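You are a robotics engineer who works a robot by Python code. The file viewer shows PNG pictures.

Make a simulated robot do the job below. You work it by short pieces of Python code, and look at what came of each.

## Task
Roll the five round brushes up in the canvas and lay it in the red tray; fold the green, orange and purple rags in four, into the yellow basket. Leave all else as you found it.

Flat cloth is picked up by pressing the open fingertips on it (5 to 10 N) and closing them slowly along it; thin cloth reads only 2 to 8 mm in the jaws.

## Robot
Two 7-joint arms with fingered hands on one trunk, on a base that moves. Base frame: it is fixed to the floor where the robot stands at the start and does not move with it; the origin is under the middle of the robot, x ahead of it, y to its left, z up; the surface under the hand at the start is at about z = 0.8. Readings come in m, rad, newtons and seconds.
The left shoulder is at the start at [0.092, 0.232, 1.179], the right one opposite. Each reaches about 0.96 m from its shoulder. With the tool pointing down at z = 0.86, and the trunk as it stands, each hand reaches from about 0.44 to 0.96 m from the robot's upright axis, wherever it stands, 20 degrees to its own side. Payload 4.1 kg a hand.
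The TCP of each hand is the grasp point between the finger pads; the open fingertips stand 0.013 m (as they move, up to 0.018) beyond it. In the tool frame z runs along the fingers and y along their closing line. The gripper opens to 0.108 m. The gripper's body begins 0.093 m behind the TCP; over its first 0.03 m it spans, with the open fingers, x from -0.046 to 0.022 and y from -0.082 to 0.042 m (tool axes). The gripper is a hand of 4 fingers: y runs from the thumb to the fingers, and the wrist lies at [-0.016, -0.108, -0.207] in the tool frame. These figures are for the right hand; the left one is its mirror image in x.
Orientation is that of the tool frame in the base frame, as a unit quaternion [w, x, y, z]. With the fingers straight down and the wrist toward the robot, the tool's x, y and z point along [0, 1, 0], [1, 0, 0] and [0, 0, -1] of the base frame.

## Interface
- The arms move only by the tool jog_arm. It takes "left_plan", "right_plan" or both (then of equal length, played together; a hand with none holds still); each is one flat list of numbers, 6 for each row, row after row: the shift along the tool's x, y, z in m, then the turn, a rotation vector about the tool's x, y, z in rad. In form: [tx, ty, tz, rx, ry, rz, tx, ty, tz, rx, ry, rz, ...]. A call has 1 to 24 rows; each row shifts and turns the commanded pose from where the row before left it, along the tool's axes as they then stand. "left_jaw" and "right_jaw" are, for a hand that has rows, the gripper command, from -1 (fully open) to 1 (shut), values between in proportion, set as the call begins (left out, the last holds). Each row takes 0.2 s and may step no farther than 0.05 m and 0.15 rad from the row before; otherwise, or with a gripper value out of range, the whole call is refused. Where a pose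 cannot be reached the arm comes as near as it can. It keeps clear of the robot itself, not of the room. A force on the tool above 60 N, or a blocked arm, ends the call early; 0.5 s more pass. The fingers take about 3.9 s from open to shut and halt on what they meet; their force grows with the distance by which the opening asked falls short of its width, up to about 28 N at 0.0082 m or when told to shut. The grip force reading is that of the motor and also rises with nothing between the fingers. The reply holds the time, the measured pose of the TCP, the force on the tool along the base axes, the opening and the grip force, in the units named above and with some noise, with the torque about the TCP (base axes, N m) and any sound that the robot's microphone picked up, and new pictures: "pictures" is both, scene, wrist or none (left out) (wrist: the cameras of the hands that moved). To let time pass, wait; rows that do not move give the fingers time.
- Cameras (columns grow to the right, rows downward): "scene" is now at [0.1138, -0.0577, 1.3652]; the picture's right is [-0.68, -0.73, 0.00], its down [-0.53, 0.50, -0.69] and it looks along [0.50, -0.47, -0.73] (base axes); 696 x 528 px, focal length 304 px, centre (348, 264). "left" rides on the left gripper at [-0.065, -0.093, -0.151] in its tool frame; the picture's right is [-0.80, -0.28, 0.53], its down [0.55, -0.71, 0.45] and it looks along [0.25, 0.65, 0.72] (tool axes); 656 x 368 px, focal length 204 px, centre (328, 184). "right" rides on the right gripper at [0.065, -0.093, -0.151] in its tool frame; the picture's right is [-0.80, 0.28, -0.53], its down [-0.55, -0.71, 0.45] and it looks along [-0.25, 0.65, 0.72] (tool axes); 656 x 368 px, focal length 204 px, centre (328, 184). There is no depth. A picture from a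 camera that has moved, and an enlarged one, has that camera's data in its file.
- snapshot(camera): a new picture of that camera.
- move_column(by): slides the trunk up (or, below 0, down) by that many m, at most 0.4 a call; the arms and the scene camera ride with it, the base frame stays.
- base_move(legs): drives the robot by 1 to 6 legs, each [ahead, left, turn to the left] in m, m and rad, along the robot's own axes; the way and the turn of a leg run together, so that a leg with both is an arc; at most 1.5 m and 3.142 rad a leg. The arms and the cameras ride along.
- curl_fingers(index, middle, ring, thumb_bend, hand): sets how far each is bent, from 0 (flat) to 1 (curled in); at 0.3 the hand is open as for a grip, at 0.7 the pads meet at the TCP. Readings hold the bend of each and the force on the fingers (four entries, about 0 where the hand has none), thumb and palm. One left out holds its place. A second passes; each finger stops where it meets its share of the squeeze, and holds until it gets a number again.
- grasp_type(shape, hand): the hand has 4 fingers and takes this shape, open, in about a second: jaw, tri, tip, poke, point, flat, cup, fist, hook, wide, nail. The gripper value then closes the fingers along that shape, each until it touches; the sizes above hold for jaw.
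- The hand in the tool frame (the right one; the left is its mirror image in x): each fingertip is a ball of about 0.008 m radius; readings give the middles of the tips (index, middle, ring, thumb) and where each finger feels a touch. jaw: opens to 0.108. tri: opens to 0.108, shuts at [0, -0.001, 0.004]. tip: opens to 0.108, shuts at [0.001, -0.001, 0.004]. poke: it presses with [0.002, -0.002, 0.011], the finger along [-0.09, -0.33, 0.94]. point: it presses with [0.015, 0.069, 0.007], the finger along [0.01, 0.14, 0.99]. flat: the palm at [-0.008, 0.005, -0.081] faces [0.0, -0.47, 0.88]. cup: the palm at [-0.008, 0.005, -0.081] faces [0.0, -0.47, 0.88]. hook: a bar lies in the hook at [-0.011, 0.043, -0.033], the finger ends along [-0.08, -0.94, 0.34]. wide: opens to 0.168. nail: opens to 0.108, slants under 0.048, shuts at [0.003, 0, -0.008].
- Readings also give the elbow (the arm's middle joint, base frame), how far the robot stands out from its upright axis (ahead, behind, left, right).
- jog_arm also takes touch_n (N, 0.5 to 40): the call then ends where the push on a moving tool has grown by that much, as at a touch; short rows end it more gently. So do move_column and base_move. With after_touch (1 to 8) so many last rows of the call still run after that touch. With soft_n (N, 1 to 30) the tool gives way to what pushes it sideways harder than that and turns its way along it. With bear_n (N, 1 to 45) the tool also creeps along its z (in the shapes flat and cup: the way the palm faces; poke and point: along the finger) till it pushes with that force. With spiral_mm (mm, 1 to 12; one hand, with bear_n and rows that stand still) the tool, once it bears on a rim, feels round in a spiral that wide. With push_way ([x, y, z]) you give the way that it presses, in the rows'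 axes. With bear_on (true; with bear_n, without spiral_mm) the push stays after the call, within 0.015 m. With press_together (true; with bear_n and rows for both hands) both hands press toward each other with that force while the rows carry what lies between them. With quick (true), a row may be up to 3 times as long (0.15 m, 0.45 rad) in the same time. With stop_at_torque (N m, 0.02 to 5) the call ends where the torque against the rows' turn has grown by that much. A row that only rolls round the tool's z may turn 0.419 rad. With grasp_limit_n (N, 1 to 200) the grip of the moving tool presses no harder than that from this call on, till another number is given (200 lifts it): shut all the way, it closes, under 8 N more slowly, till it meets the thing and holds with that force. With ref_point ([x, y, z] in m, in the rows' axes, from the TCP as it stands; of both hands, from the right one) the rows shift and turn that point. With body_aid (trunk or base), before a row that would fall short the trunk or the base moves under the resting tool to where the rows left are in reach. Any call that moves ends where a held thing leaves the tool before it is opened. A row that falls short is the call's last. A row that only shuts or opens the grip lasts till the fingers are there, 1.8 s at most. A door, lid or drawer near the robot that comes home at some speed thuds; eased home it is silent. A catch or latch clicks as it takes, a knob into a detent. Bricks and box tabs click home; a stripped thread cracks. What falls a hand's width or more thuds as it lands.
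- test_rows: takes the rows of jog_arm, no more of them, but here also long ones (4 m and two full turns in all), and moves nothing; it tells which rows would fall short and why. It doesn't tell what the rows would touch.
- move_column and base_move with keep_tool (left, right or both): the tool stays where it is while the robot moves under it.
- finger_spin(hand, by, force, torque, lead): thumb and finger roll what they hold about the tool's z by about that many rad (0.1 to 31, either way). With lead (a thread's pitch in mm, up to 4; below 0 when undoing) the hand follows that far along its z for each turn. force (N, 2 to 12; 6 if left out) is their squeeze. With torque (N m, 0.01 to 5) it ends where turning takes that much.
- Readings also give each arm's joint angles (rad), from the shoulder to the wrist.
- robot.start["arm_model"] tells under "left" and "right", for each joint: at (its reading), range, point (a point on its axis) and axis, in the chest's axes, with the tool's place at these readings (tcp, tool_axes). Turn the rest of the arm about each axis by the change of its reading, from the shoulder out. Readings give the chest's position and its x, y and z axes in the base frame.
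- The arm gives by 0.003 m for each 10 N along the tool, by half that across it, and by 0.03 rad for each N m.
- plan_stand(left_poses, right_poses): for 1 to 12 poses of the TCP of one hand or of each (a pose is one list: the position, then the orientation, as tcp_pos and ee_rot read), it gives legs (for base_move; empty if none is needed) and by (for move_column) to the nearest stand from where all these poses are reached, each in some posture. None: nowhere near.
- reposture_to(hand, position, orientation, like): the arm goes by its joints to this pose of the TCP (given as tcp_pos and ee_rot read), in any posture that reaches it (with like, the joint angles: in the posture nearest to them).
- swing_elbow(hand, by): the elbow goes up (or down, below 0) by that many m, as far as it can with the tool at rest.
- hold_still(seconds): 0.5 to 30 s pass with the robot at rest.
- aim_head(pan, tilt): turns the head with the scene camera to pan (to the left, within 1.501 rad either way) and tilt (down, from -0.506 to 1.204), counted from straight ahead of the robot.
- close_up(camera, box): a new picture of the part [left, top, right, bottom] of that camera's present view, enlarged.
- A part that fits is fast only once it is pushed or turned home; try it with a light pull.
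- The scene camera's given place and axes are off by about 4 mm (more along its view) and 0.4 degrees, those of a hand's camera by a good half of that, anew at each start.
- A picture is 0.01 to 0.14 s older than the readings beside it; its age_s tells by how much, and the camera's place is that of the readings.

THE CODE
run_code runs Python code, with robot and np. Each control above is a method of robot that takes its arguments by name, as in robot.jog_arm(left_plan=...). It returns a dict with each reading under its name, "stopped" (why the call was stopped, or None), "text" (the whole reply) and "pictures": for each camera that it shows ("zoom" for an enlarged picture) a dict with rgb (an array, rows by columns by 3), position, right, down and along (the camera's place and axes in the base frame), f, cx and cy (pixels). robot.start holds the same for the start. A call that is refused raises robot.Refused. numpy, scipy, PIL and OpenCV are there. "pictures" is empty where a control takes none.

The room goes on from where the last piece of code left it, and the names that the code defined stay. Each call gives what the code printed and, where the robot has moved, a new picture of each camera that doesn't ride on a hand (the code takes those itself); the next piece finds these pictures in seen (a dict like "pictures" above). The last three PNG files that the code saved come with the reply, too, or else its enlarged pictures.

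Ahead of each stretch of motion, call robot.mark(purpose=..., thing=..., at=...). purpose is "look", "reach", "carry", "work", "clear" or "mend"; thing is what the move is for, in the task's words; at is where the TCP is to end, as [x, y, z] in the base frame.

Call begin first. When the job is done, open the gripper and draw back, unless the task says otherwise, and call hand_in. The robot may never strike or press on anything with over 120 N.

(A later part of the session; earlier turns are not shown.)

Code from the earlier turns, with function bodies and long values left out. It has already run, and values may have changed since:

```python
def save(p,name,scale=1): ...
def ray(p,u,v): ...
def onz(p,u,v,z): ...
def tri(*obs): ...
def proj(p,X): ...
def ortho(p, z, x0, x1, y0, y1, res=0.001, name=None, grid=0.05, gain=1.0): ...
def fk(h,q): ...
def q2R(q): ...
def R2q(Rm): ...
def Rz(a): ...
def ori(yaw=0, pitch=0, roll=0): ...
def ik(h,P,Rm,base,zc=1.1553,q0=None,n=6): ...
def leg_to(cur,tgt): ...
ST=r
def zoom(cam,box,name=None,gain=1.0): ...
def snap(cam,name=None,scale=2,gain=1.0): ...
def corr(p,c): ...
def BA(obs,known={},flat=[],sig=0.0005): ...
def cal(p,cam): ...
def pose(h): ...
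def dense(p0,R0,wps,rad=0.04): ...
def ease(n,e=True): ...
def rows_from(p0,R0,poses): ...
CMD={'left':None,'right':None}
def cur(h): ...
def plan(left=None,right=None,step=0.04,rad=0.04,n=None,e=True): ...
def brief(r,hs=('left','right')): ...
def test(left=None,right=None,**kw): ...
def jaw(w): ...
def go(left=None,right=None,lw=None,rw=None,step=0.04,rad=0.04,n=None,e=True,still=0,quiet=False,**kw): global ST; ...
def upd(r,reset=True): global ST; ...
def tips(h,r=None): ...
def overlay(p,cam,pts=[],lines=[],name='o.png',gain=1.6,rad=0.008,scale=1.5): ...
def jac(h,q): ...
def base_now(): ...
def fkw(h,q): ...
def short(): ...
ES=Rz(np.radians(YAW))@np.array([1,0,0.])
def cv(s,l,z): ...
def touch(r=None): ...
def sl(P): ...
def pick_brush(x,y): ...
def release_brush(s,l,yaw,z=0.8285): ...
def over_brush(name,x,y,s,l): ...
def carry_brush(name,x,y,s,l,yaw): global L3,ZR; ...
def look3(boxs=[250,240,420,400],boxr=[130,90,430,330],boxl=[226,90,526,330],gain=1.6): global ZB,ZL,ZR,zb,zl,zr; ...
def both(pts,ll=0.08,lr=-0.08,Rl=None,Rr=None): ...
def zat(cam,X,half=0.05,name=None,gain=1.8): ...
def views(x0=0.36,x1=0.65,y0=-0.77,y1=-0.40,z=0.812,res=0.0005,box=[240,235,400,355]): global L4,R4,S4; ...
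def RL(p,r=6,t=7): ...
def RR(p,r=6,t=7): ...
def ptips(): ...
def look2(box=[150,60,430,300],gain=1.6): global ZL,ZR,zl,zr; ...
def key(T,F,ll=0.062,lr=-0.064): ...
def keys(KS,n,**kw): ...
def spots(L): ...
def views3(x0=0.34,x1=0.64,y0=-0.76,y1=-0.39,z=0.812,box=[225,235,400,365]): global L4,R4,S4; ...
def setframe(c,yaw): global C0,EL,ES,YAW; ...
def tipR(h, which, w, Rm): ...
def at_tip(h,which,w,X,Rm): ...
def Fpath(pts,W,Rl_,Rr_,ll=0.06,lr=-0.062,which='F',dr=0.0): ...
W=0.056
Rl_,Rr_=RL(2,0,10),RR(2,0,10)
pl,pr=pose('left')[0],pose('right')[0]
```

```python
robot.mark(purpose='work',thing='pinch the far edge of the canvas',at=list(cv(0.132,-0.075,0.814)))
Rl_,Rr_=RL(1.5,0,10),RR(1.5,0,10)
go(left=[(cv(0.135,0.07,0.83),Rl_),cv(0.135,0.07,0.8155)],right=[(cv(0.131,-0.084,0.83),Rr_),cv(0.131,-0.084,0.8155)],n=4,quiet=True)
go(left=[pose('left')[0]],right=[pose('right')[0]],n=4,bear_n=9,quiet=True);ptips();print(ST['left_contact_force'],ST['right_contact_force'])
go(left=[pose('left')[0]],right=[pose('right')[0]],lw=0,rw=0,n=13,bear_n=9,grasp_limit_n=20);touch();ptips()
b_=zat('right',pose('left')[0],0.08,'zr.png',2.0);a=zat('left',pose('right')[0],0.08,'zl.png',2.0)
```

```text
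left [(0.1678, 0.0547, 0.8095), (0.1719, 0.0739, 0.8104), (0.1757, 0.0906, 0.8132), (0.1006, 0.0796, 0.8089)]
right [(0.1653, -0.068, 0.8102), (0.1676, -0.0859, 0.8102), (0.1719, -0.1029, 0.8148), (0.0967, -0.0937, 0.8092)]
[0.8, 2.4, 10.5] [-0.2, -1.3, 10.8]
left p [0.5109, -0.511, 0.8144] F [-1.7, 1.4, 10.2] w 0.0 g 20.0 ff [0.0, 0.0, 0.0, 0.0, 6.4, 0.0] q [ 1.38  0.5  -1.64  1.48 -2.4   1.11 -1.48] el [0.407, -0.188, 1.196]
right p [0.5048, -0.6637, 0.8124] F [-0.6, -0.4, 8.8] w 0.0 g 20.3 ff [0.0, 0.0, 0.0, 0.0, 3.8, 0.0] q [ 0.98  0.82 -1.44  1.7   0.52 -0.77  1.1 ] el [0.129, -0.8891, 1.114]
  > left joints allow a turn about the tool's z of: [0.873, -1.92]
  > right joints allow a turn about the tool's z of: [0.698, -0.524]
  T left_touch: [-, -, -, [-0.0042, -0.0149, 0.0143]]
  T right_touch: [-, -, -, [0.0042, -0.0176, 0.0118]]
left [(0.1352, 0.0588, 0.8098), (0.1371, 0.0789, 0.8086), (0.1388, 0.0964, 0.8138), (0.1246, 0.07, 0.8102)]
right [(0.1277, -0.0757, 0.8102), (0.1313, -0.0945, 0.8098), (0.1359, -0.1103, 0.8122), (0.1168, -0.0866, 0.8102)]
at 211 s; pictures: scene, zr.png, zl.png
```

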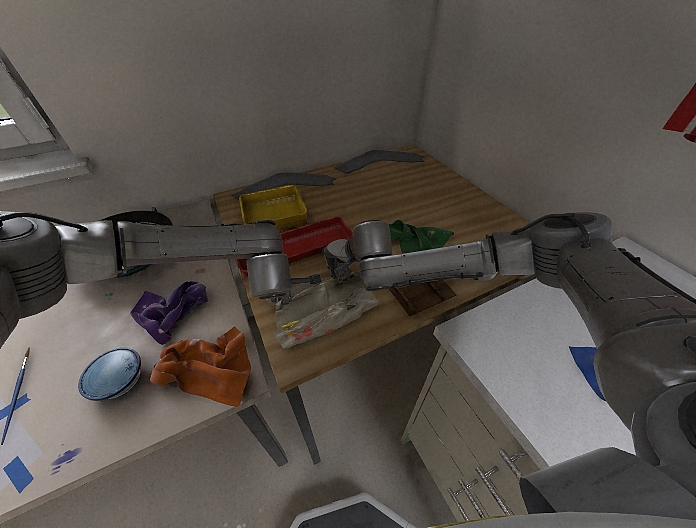

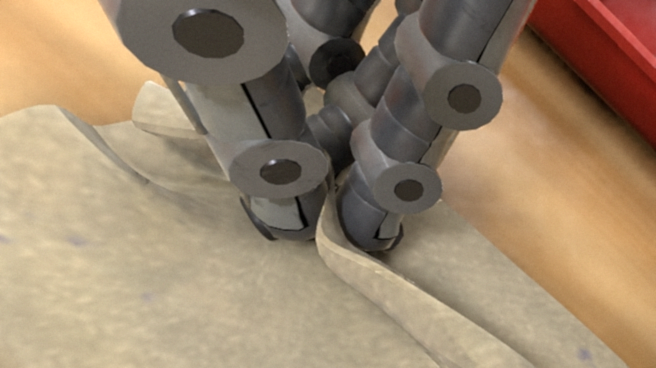

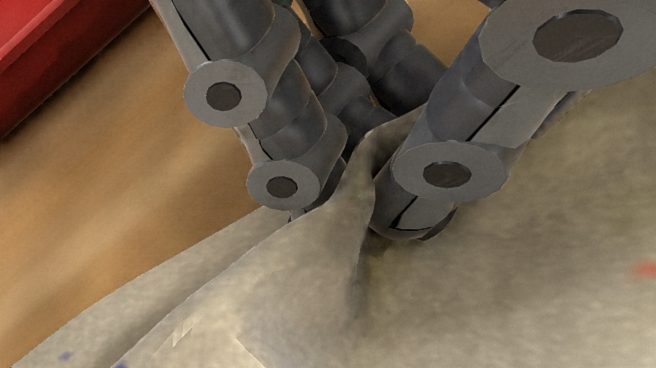

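```python
robot.mark(purpose='work',thing='wind the canvas round the brushes',at=list(cv(0.09,-0.08,0.86)))
CMD['left']=CMD['right']=None
go(left=[cv(0.128,0.067,0.832),cv(0.10,0.067,0.857)],right=[cv(0.122,-0.083,0.832),cv(0.096,-0.083,0.857)],n=7,rad=0.01)
views(0.34,0.64,-0.76,-0.39,z=0.815)
zb=zat('scene',[0.43,-0.58,0.82],0.18,'zs.png',1.9);ZR=zoom('right',[100,60,430,368],'zr.png',1.6)
```

```text
left p [0.477, -0.5124, 0.8519] F [0.8, 1.3, -0.2] w 0.0 g 20.6 ff [0.1, 0.0, 0.0, 0.1, 0.0, 0.0] q [ 1.43  0.53 -1.62  1.64 -2.39  1.23 -1.4 ] el [0.411, -0.185, 1.222]
right p [0.4694, -0.6629, 0.8528] F [0.1, 1.1, -1.6] w 0.0 g 20.4 ff [0.1, 0.0, 0.0, 0.0, 0.0, 0.1] q [ 0.98  0.92 -1.41  1.91  0.52 -0.87  1.14] el [0.106, -0.914, 1.135]
  > left joints allow a turn about the tool's z of: [0.873, -5.585]
  > right joints allow a turn about the tool's z of: [0.698, -0.698]
at 213 s; pictures: scene, o.png, zs.png, zr.png
```

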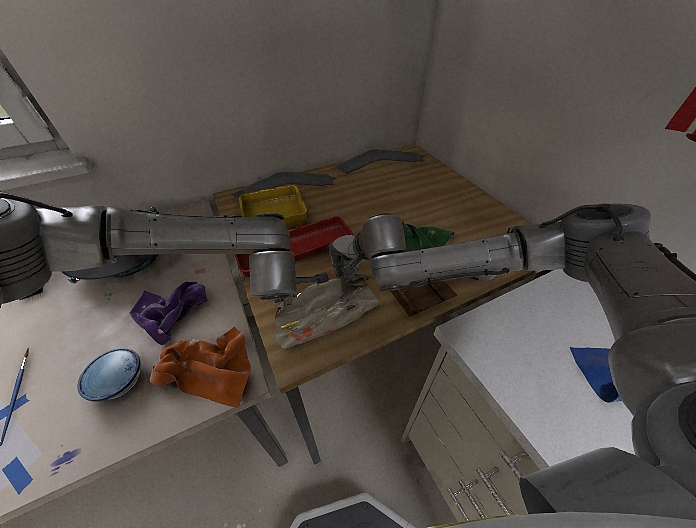

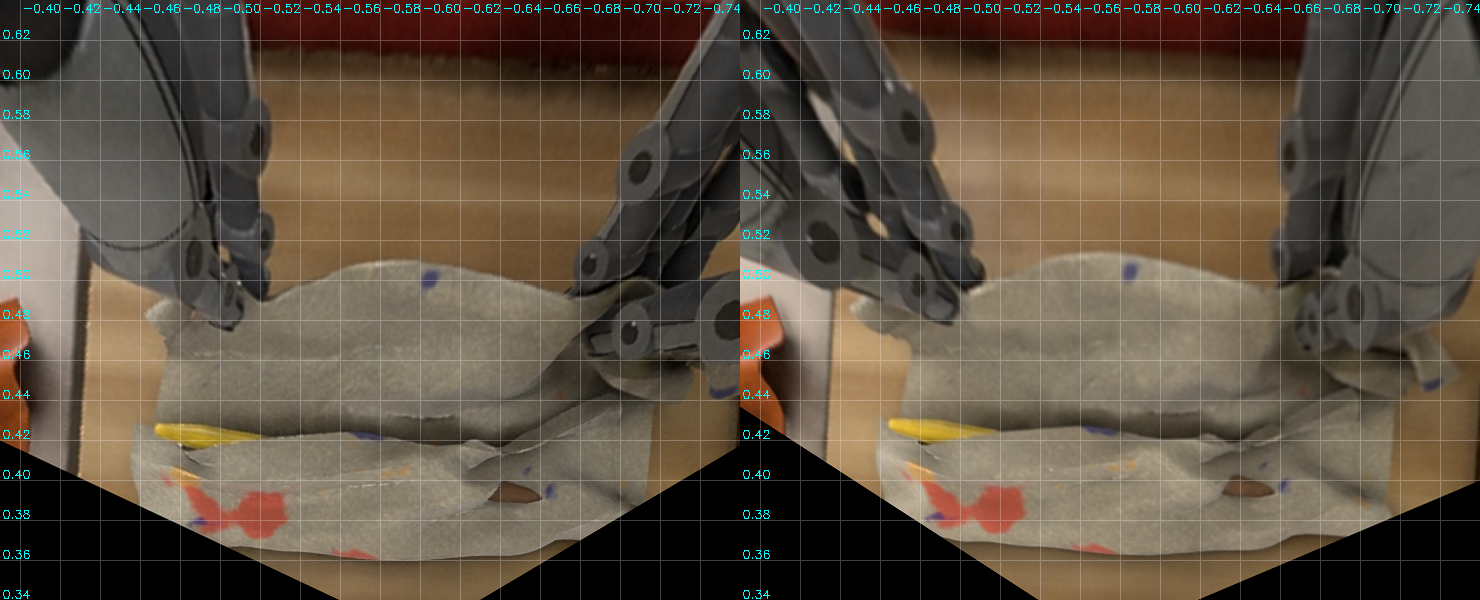

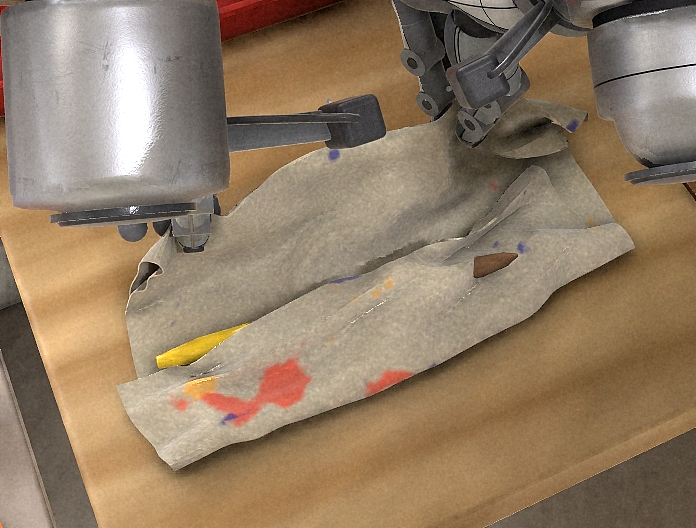

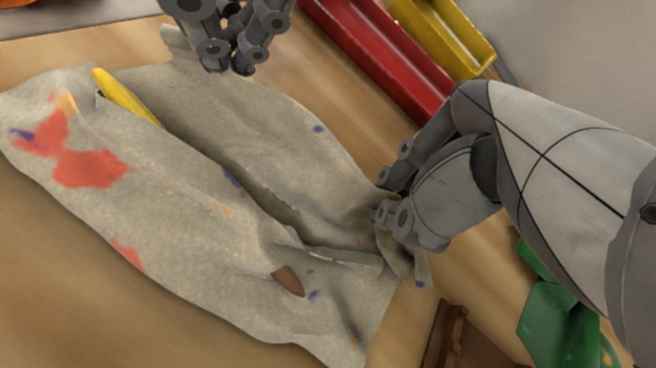

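```python
go(left=[cv(0.065,0.073,0.862),cv(0.025,0.081,0.85),cv(0.0,0.083,0.838)],right=[cv(0.063,-0.077,0.86),cv(0.026,-0.069,0.848),cv(0.003,-0.067,0.838)],n=10,rad=0.015)
views(0.30,0.60,-0.76,-0.39,z=0.82)
look2([120,80,430,368])
```

```text
left p [0.3777, -0.4955, 0.8332] F [0.9, 1.2, 0.1] w 0.0 g 20.3 ff [0.1, 0.0, 0.1, 0.1, 0.0, 0.0] q [ 1.4   0.48 -1.66  1.9  -2.48  1.44 -1.17] el [0.407, -0.199, 1.199]
right p [0.3771, -0.645, 0.8333] F [0.6, 0.4, -1.0] w 0.0 g 20.2 ff [0.0, 0.0, 0.1, 0.0, 0.0, 0.0] q [ 0.83  1.   -1.42  2.14  0.3  -0.98  1.26] el [0.054, -0.934, 1.11]
  > left joints allow a turn about the tool's z of: [2.793, -0.873]
  > right joints allow a turn about the tool's z of: [0.698, -0.873]
at 216 s; pictures: scene, o.png, zr.png, zl.png
```

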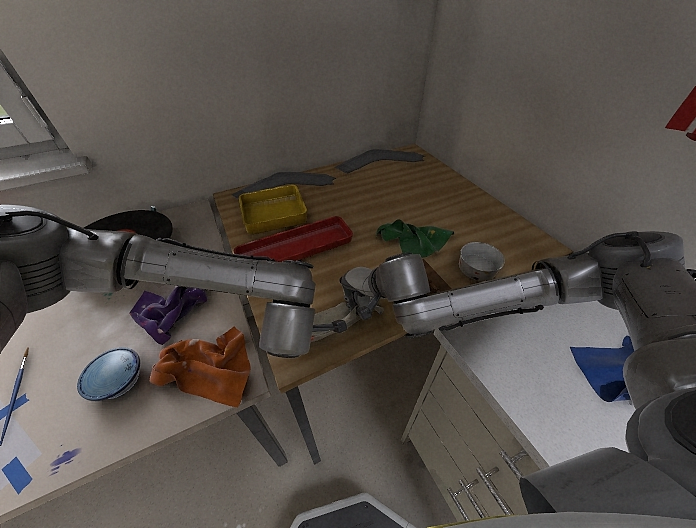

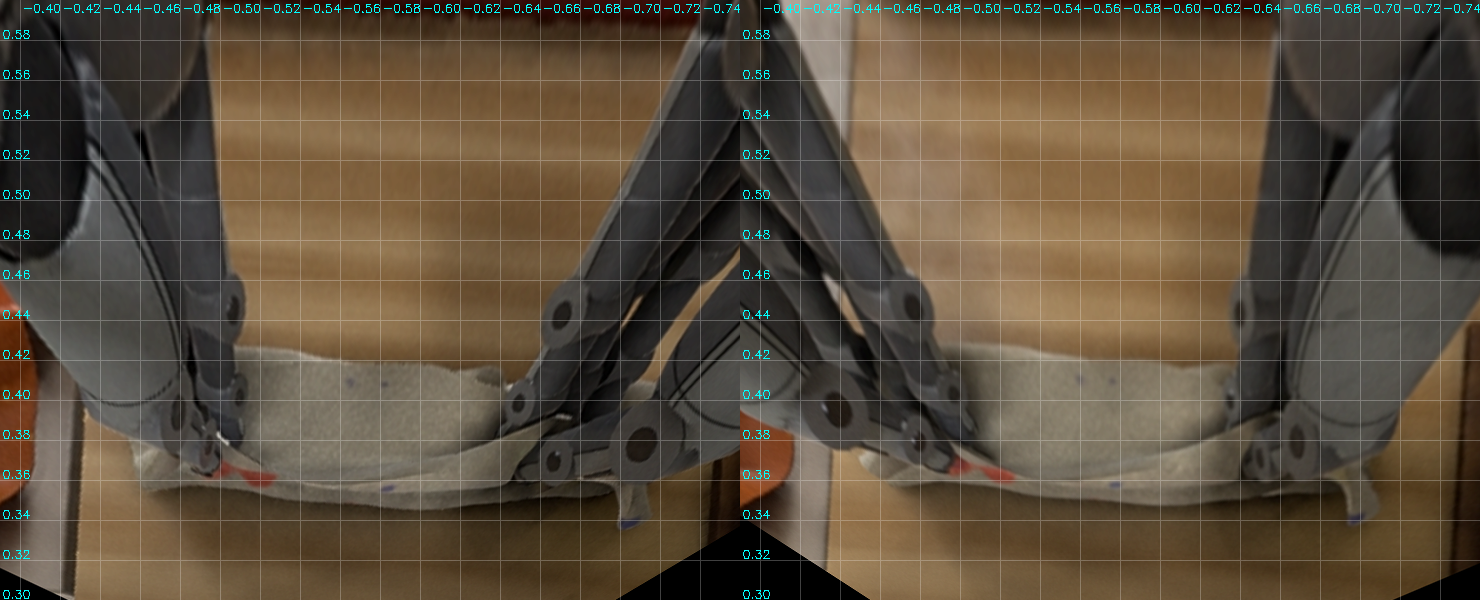

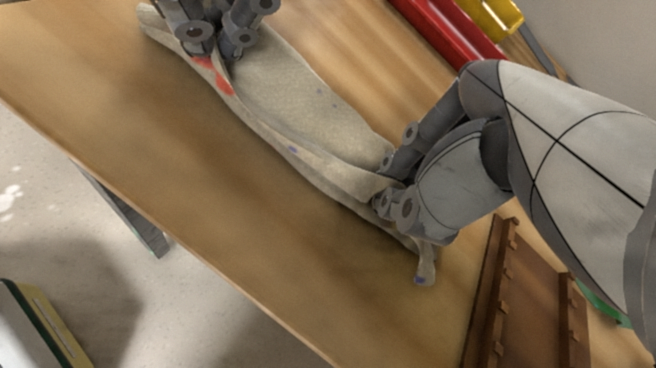

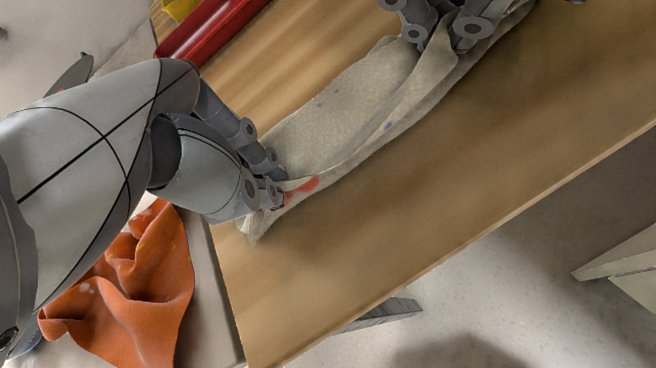

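```python
robot.mark(purpose='work',thing='roll up the canvas',at=list(cv(0.06,-0.04,0.828)))
CMD['left']=CMD['right']=None
W=0.05;Rl_,Rr_=RL(-5,0,18),RR(-5,0,18)
pl,pr=pose('left')[0],pose('right')[0]
go(left=[pl-ES*0.004+[0,0,0.002]],right=[pr-ES*0.004+[0,0,0.002]],lw=W,rw=W,n=3,quiet=True)
def over_top(s,z=0.85,ll=0.066,lr=-0.038,dr=0): return at_tip('left','F',W,cv(s,ll,z),Rl_),at_tip('right','F',W,cv(s+dr,lr,z),Rr_)
a1,b1=over_top(0.006,0.852);a2,b2=over_top(0.002,0.838)
go(left=[pl-ES*0.012+[0,0,0.018],a1],right=[pr-ES*0.012+[0,0,0.018],b1],n=7,rad=0.008,quiet=True);ptips()
views(0.30,0.60,-0.76,-0.39,z=0.82)
look2([120,80,430,368])
```

```text
left [(0.0005, 0.0492, 0.8522), (0.0062, 0.0667, 0.8517), (0.0119, 0.0839, 0.8556), (-0.0595, 0.0795, 0.8588)]
right [(0.0005, -0.0195, 0.852), (0.0051, -0.0381, 0.851), (0.0121, -0.0554, 0.8545), (-0.0589, -0.0519, 0.8589)]
at 219 s; pictures: scene, o.png, zr.png, zl.png
```

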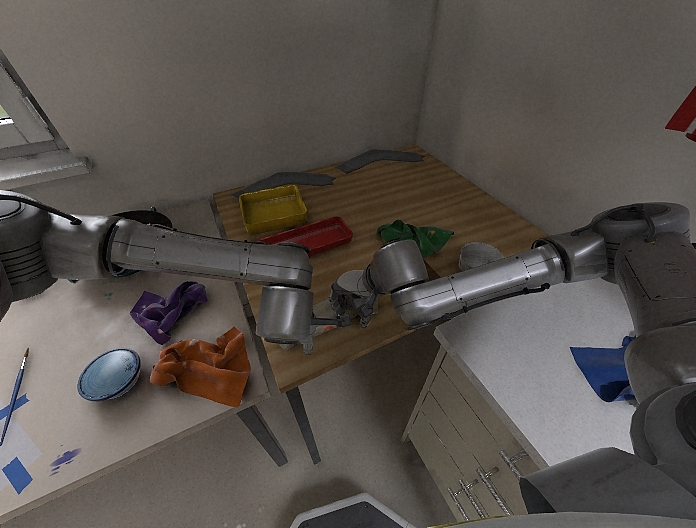

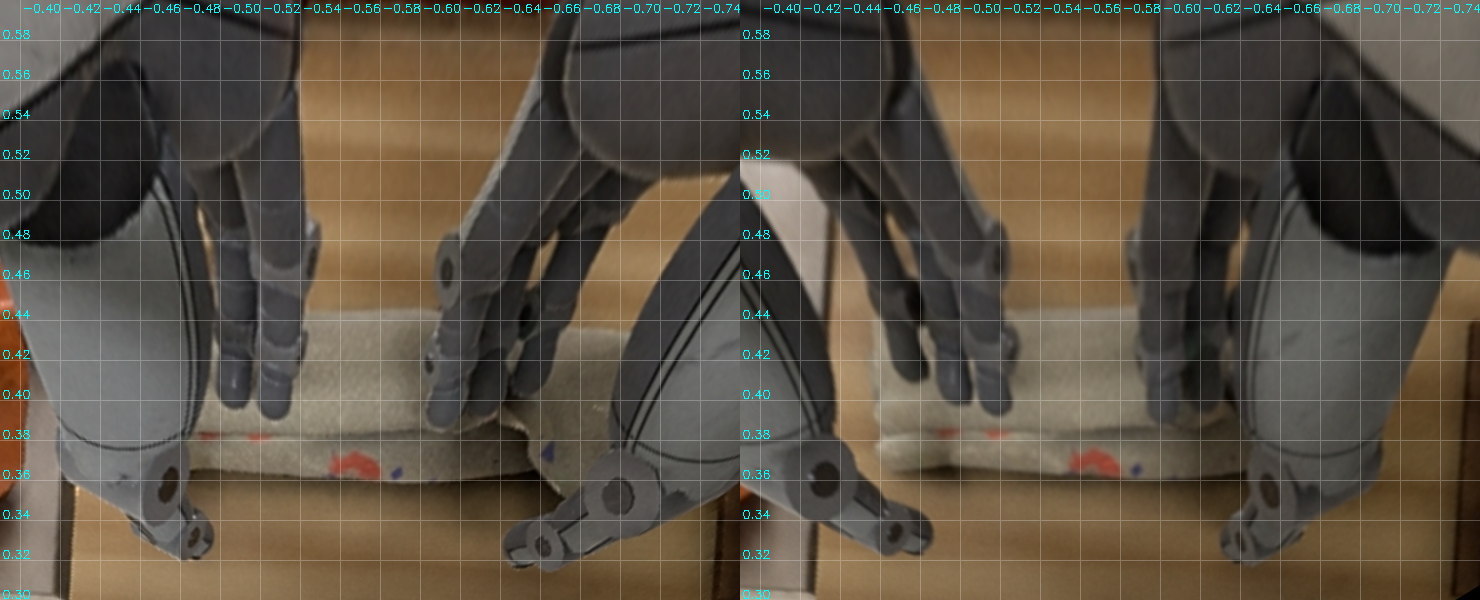

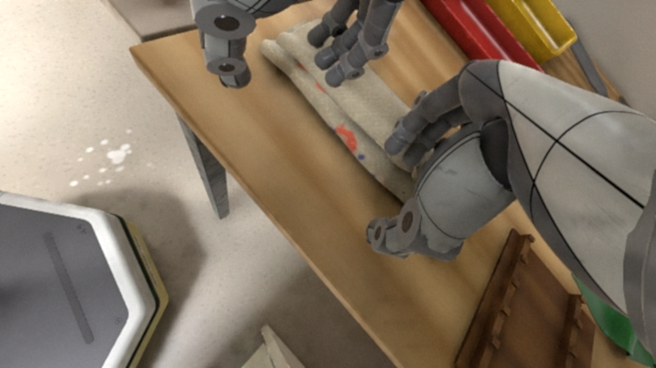

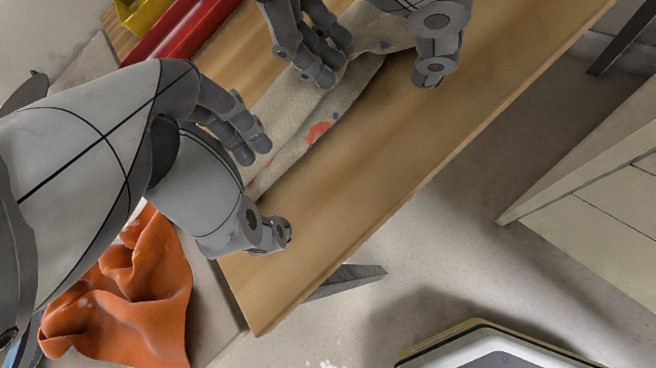

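```python
def stroke(s0,d,N=4,z0=0.832,n=16,dr=0,ll=0.066,lr=-0.038,pre=[]):
    a,b_=over_top(s0,z0,ll,lr,dr)
    go(left=[p[0] for p in pre]+[a],right=[p[1] for p in pre]+[b_],n=4+5*len(pre),rad=0.01,quiet=True)
    go(left=[pose('left')[0]],right=[pose('right')[0]],n=5,bear_n=N,quiet=True);ptips();print(ST['left_contact_force'],ST['right_contact_force'])
    go(left=[pose('left')[0]+ES*d],right=[pose('right')[0]+ES*d],n=n,bear_n=N);touch();ptips()
stroke(0.001,0.085)
views(0.33,0.63,-0.76,-0.39,z=0.815)
look2([120,60,430,340])
```

```text
left [(-0.0039, 0.0518, 0.8283), (0.0018, 0.0693, 0.8277), (0.0075, 0.0866, 0.8316), (-0.064, 0.0821, 0.8349)]
right [(-0.0053, -0.0201, 0.8252), (-0.0007, -0.0388, 0.8242), (0.0063, -0.0561, 0.8277), (-0.0647, -0.0525, 0.8321)]
[1.2, 0.5, 0.9] [-0.8, -0.2, 0.6]
left p [0.4281, -0.5089, 0.8271] F [-0.4, 0.6, 5.0] w 0.0491 g 0.0 ff [0.0, 0.1, 0.0, 0.1, 0.0, 0.0] q [ 1.4   0.55 -1.65  1.7  -2.34  1.12 -1.47] el [0.41, -0.176, 1.211]
right p [0.4251, -0.6182, 0.8279] F [-1.0, -0.7, 7.6] w 0.049 g 0.0 ff [3.4, 0.1, 0.0, 0.0, 0.0, 0.1] q [ 0.99  0.89 -1.46  1.97  0.62 -0.89  1.04] el [0.115, -0.906, 1.129]
  > left joints allow a turn about the tool's z of: [0.698, -0.698]
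  > right joints allow a turn about the tool's z of: [0.524, -0.524]
  T right_touch: [[0.012, 0.0331, 0.0134], -, -, -]
left [(0.0806, 0.052, 0.82), (0.0868, 0.0685, 0.8201), (0.0918, 0.0866, 0.8242), (0.0204, 0.0824, 0.8271)]
right [(0.0784, -0.0209, 0.8204), (0.084, -0.0397, 0.8211), (0.0905, -0.0546, 0.8251), (0.0203, -0.0522, 0.8278)]
at 227 s; pictures: scene, o.png, zr.png, zl.png
```

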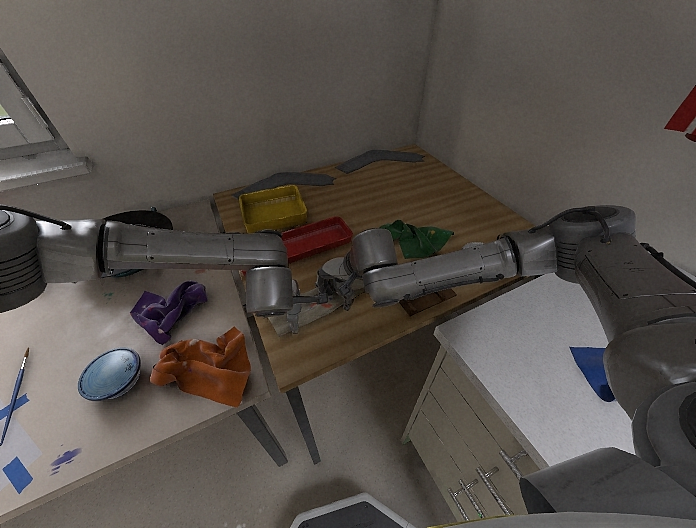

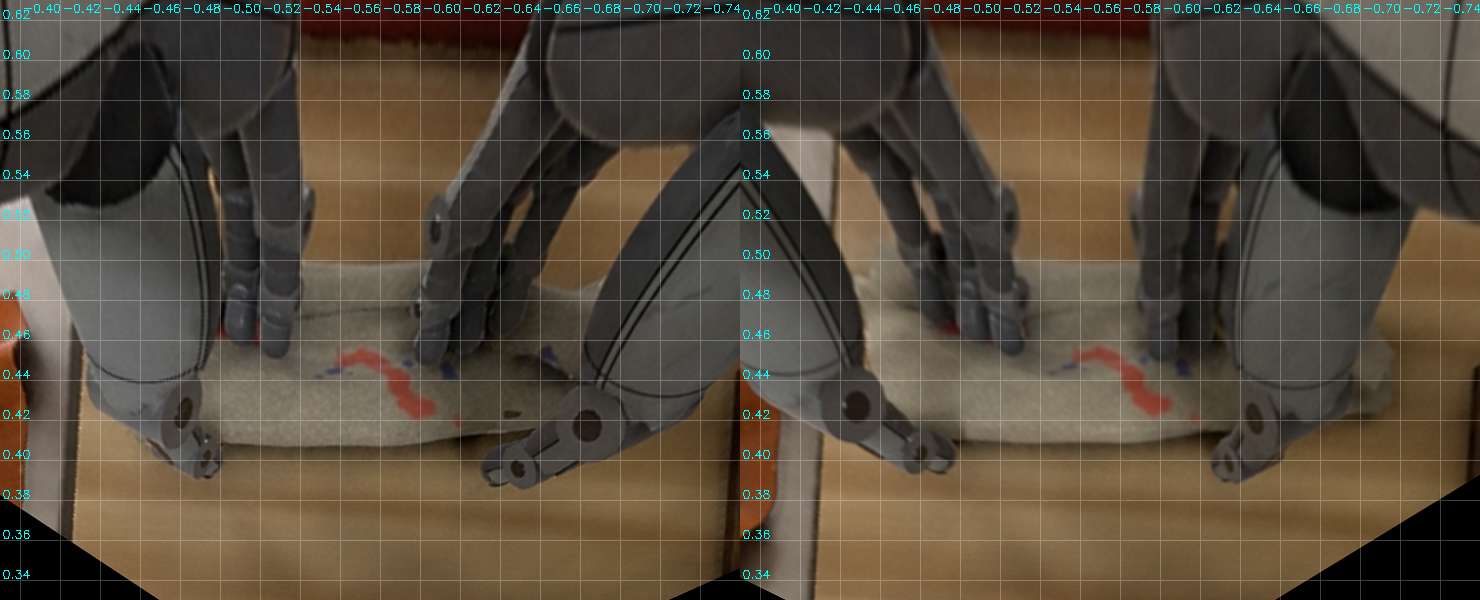

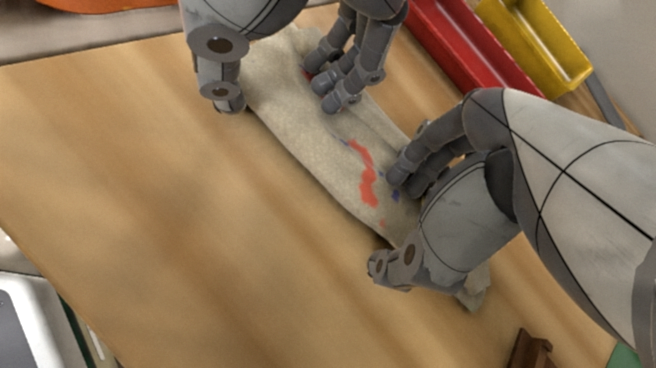

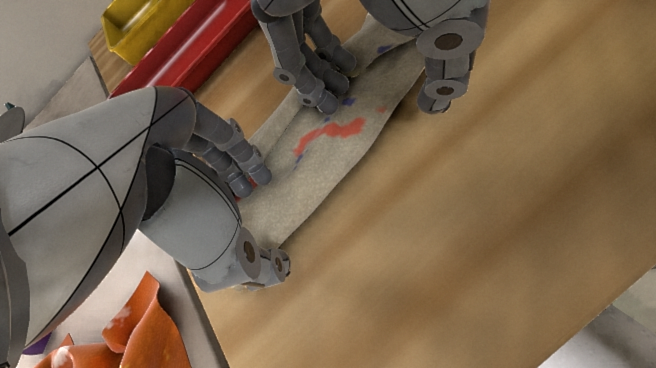

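```python
CMD['left']=CMD['right']=None
a1,b1=over_top(0.084,0.85);a2,b2=over_top(0.046,0.852)
go(left=[a1,a2],right=[b1,b2],n=6,rad=0.012,quiet=True);ptips()
views(0.33,0.63,-0.76,-0.39,z=0.815)
zl=zat('left',[0.47,-0.65,0.815],0.09,'zl.png',1.9);zr=zat('right',[0.47,-0.50,0.815],0.09,'zr.png',1.9)
```

```text
left [(0.0398, 0.0483, 0.8513), (0.0459, 0.0655, 0.8491), (0.0522, 0.0835, 0.8547), (-0.0192, 0.0791, 0.8583)]
right [(0.0399, -0.0208, 0.8479), (0.0455, -0.0399, 0.8489), (0.0521, -0.0548, 0.8528), (-0.0181, -0.0524, 0.8562)]
at 229 s; pictures: scene, o.png, zl.png, zr.png
```

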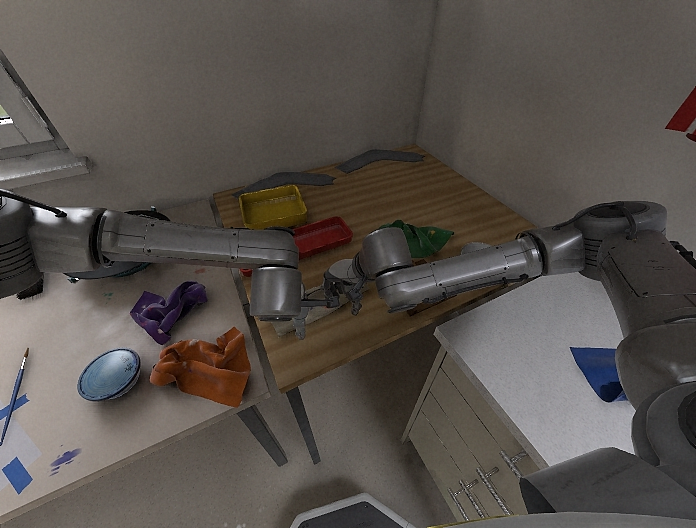

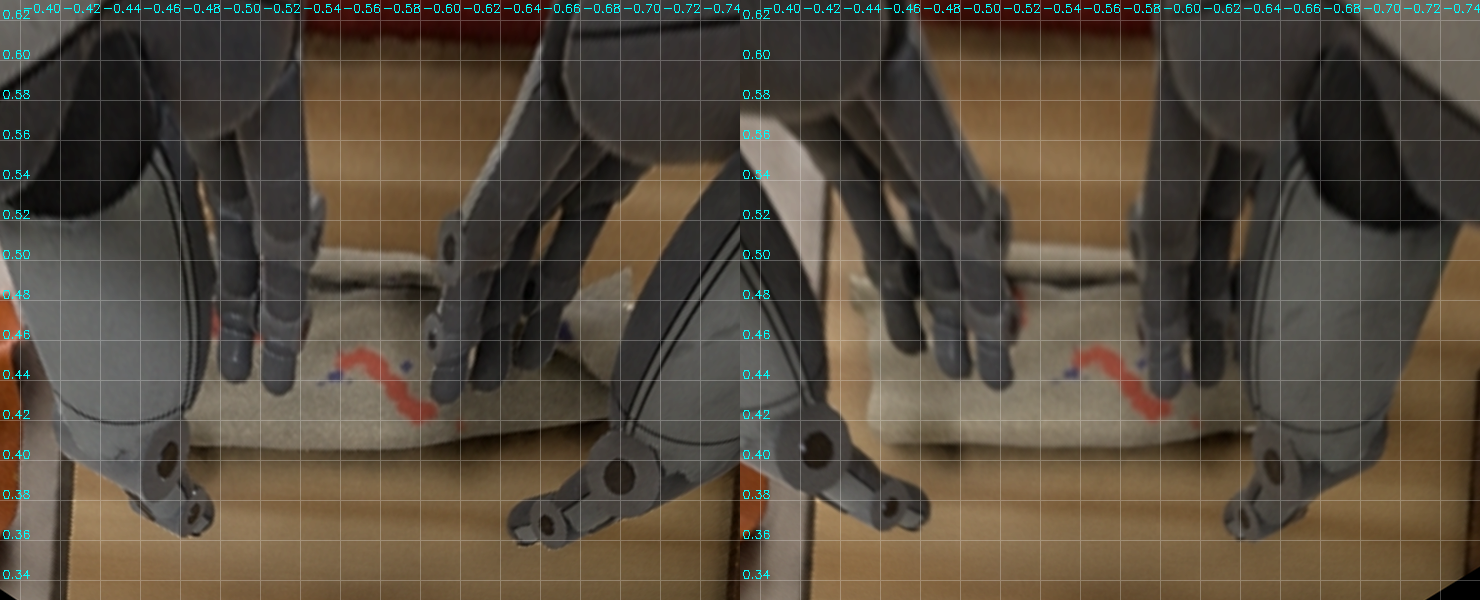

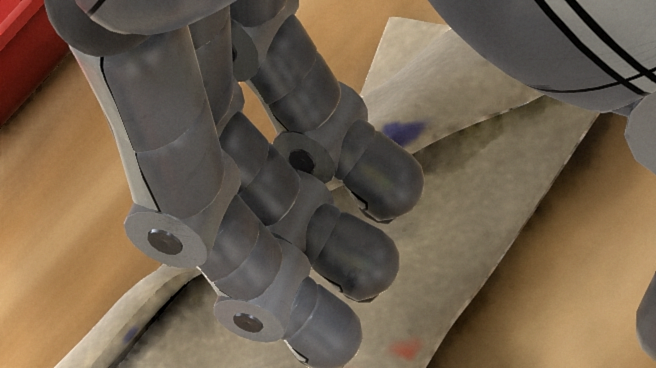

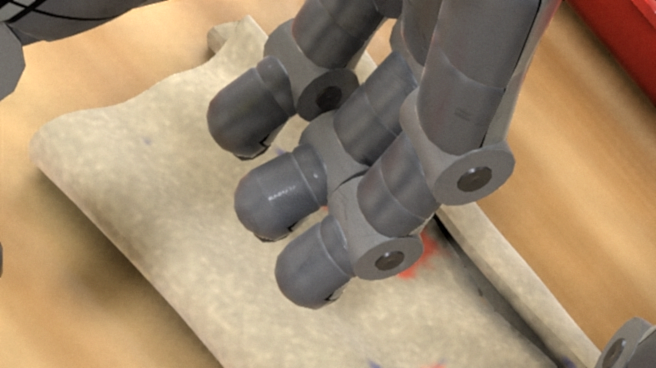

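```python
robot.mark(purpose='work',thing='tighten the canvas roll',at=list(cv(0.02,-0.04,0.817)))
W=0.10;Rl_,Rr_=RL(1,0,18),RR(1,0,18)
go(**Fpath([(0.108,0.846),(0.110,0.826),(0.121,0.8135)],W,Rl_,Rr_,ll=0.052,lr=-0.02,which='I'),lw=W,rw=W,n=12,rad=0.006,quiet=True);ptips();touch()
zr=zat('right',[0.48,-0.55,0.815],0.09,'zr0.png',1.9)
W=0.044
go(**Fpath([(0.052,0.814)],W,Rl_,Rr_,ll=0.052,lr=-0.02,which='I'),lw=W,rw=W,n=13,e=False,grasp_limit_n=6);touch();ptips()
look2()
```

```text
left [(0.1205, 0.0532, 0.811), (0.126, 0.0693, 0.8107), (0.1323, 0.0882, 0.8149), (0.0157, 0.1029, 0.8115)]
right [(0.1185, -0.0203, 0.8104), (0.126, -0.0386, 0.8093), (0.1318, -0.0539, 0.8143), (0.0151, -0.0715, 0.8099)]
left p [0.402, -0.508, 0.8159] F [1.7, -0.3, -1.5] w 0.0344 g 0.2 ff [0.0, 0.0, 0.1, 0.0, 0.1, 0.0] q [ 1.39  0.5  -1.68  1.8  -2.49  1.25 -1.33] el [0.407, -0.192, 1.1981]
right p [0.4003, -0.6172, 0.8147] F [1.5, -0.5, -0.7] w 0.0294 g 0.6 ff [0.0, 0.0, 0.1, 0.0, 0.1, 0.1] q [ 0.87  0.91 -1.44  2.04  0.37 -0.89  1.12] el [0.081, -0.915, 1.1]
  > left joints allow a turn about the tool's z of: [2.618, -0.698]
  > right joints allow a turn about the tool's z of: [0.524, -0.698]
left [(0.0462, 0.0547, 0.8118), (0.0499, 0.074, 0.8115), (0.0514, 0.0905, 0.8158), (-0.0006, 0.0806, 0.8139)]
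right [(0.0421, -0.0253, 0.8095), (0.0485, -0.0422, 0.8109), (0.0489, -0.0587, 0.8134), (0.001, -0.0492, 0.812)]
at 235 s; pictures: scene, zr0.png, zr.png, zl.png
```

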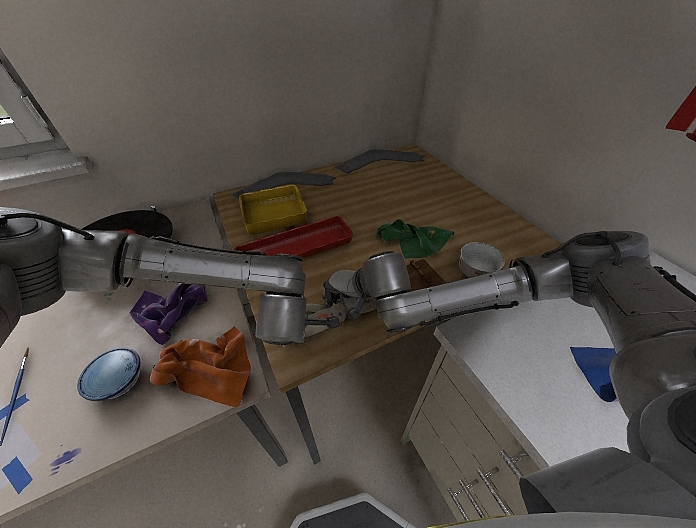

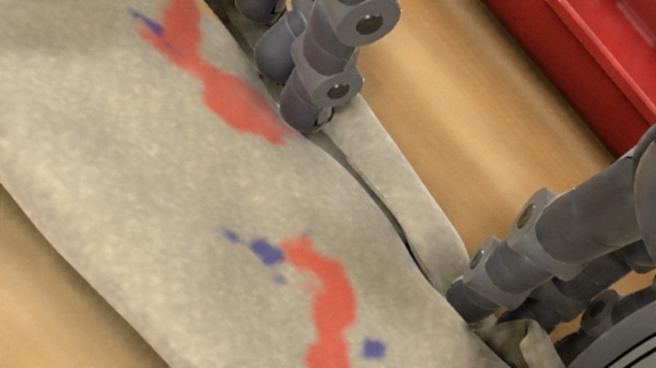

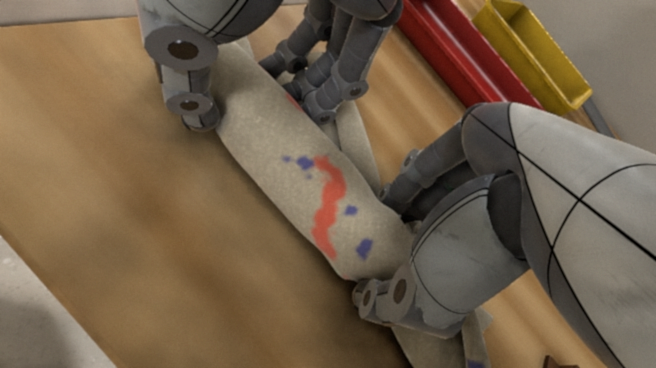

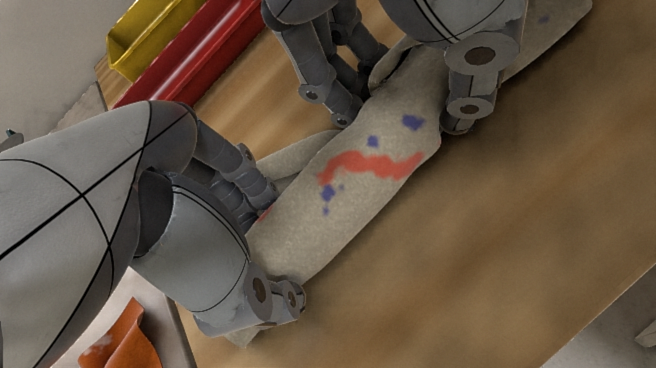

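```python
def cur(h):
    p,Rm=pose(h)
    if CMD[h] is not None and np.linalg.norm(ST[h+'_contact_force'])>3.0 and np.linalg.norm(CMD[h][0]-p)<0.008: return CMD[h]
    return p,Rm
robot.mark(purpose='mend',thing='canvas roll',at=list(cv(0.07,-0.04,0.87)))
pl,pr=pose('left')[0],pose('right')[0]
go(left=[pl+[0,0,0.002]],right=[pr+[0,0,0.002]],lw=0.05,rw=0.05,n=3,quiet=True)
go(left=[pl+[0.002,0,0.05],cv(0.085,0.072,0.875)],right=[pr+[0.002,0,0.05],cv(0.085,-0.044,0.875)],n=7,rad=0.02,quiet=True);ptips()
views(0.30,0.60,-0.76,-0.39,z=0.815)
zb=zat('scene',[0.41,-0.58,0.82],0.18,'zs.png',1.9);ZR=zoom('right',[100,60,430,368],'zr.png',1.6)
```

```text
left [(0.1113, 0.0533, 0.8726), (0.119, 0.0706, 0.8729), (0.1238, 0.088, 0.8758), (0.0531, 0.085, 0.8733)]
right [(0.1135, -0.0266, 0.8702), (0.1187, -0.044, 0.8709), (0.1255, -0.0589, 0.8749), (0.054, -0.0568, 0.8717)]
at 239 s; pictures: scene, o.png, zs.png, zr.png
```

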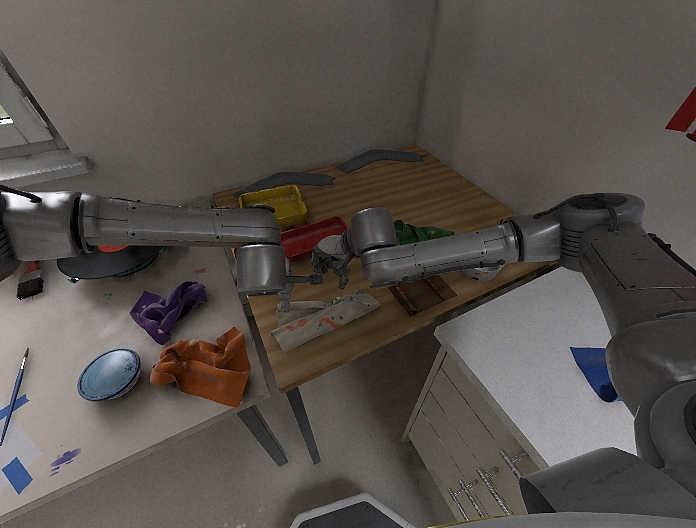

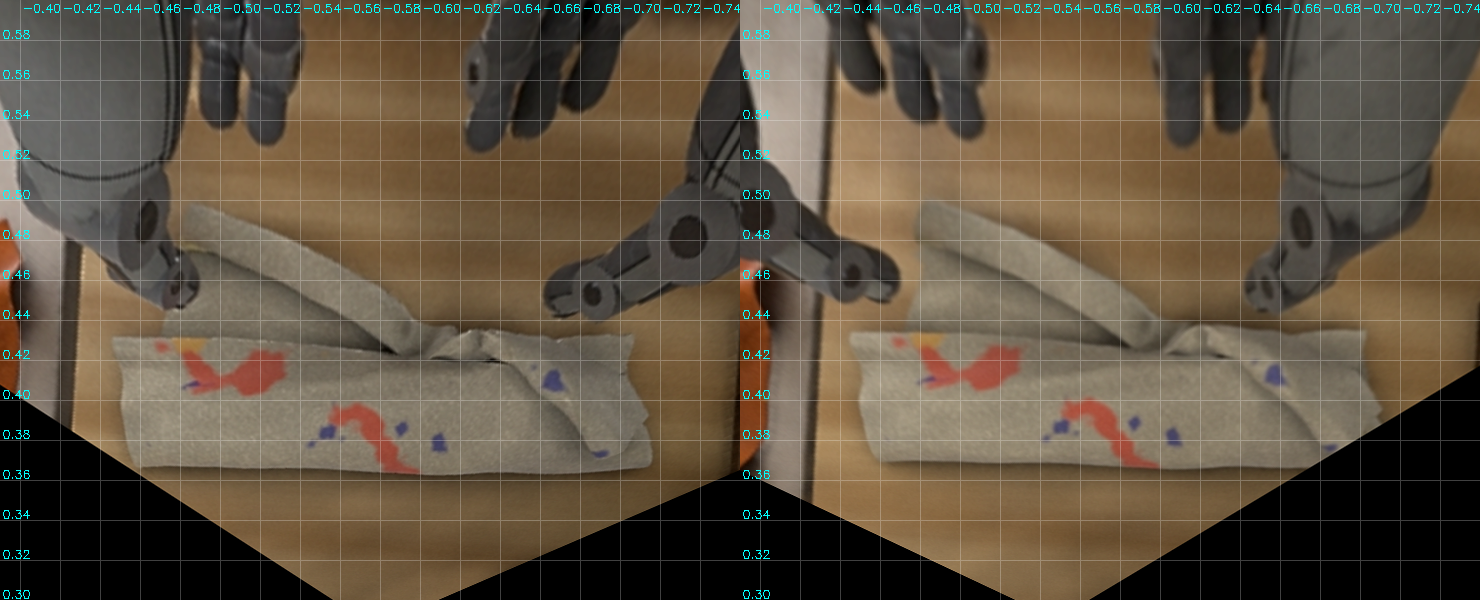

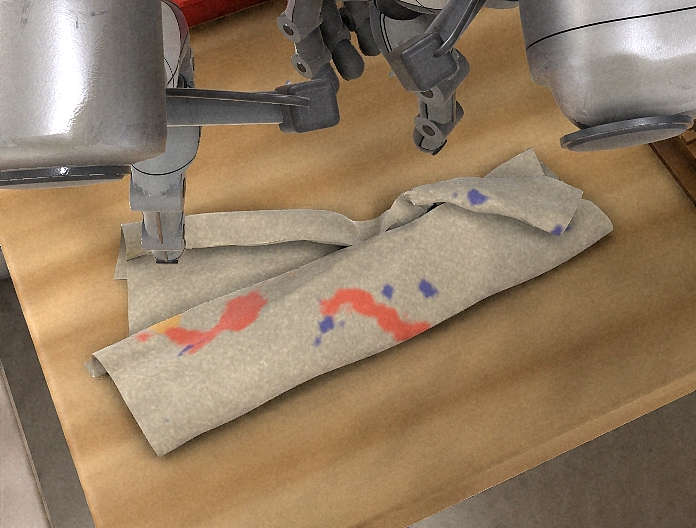

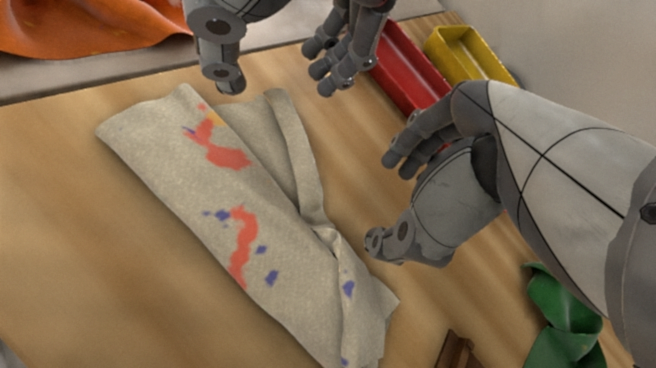

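```python
snap('scene','s.png',2)
```

```text
at 239 s; pictures: s.png
```

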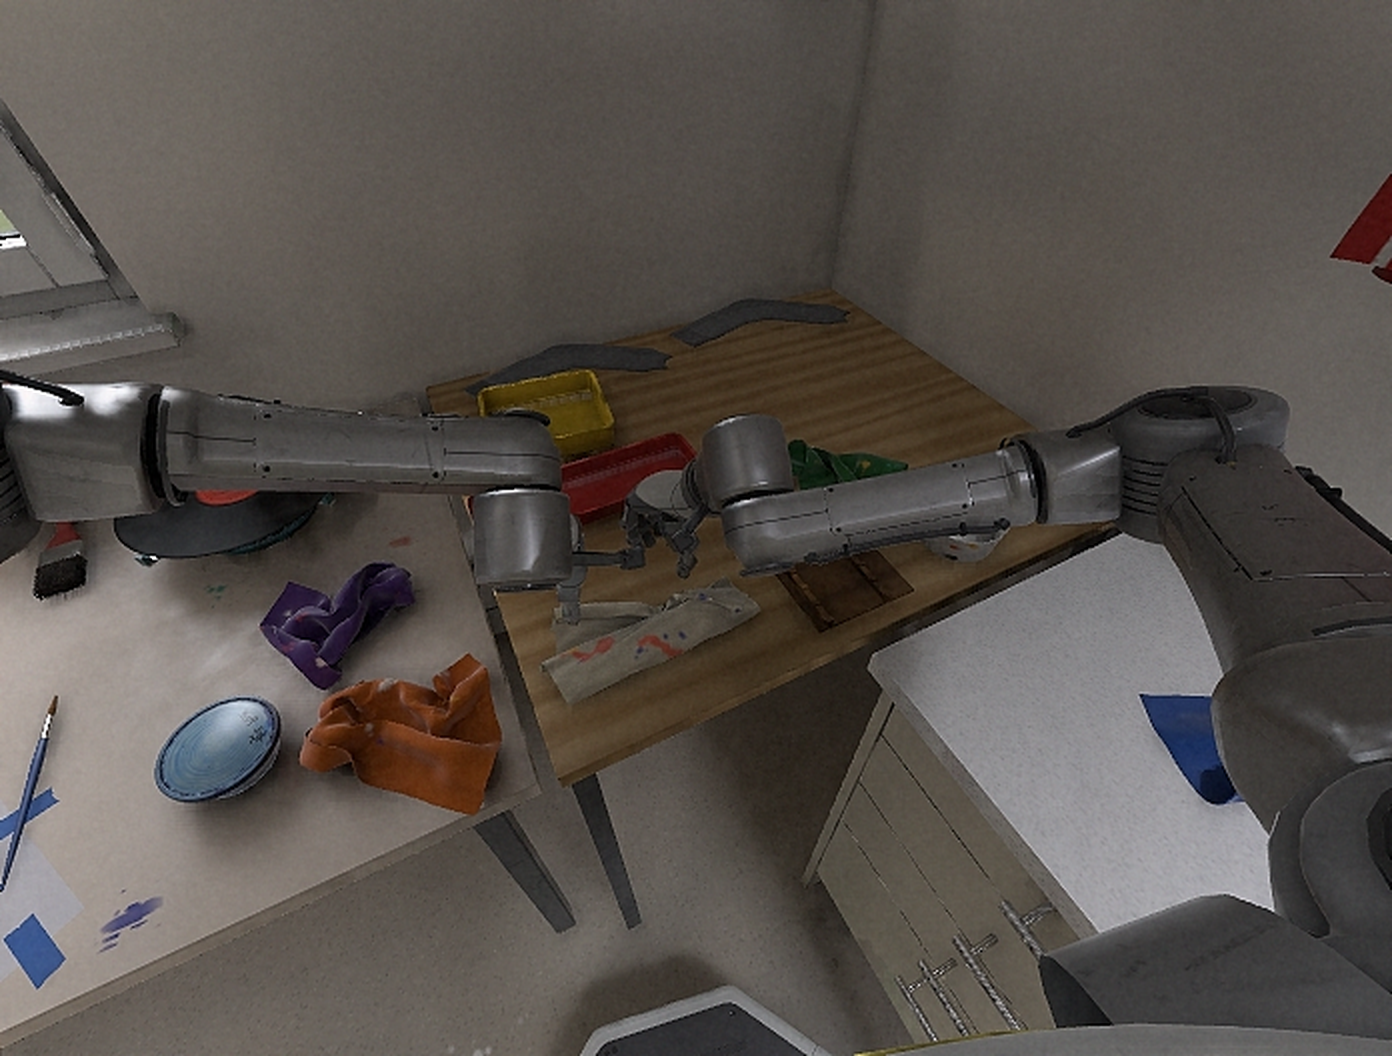

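```python
zs=cal(zoom('scene',[255,265,395,370],'zs.png',1.6),'scene')
look2(box=[130,40,490,330])
ptips(); brief(ST)
```

```text
left [(0.1113, 0.0533, 0.8726), (0.119, 0.0706, 0.8729), (0.1238, 0.088, 0.8758), (0.0531, 0.085, 0.8733)]
right [(0.1135, -0.0266, 0.8702), (0.1187, -0.044, 0.8709), (0.1255, -0.0589, 0.8749), (0.054, -0.0568, 0.8717)]
left p [0.4604, -0.5079, 0.8761] F [-0.5, 0.3, 1.6] w 0.0486 g 0.0 ff [0.1, 0.1, 0.0, 0.0, 0.0, 0.1] q [ 1.48  0.59 -1.64  1.73 -2.34  1.16 -1.49] el [0.413, -0.17, 1.247]
right p [0.4589, -0.6234, 0.875] F [0.2, 0.7, -1.1] w 0.0494 g 0.0 ff [0.0, 0.1, 0.0, 0.1, 0.0, 0.0] q [ 1.04  0.91 -1.41  1.98  0.61 -0.89  1.03] el [0.12, -0.909, 1.147]
  > left joints allow a turn about the tool's z of: [0.873, -0.698]
  > right joints allow a turn about the tool's z of: [0.524, -0.524]
at 239 s; pictures: zs.png, zr.png, zl.png
```

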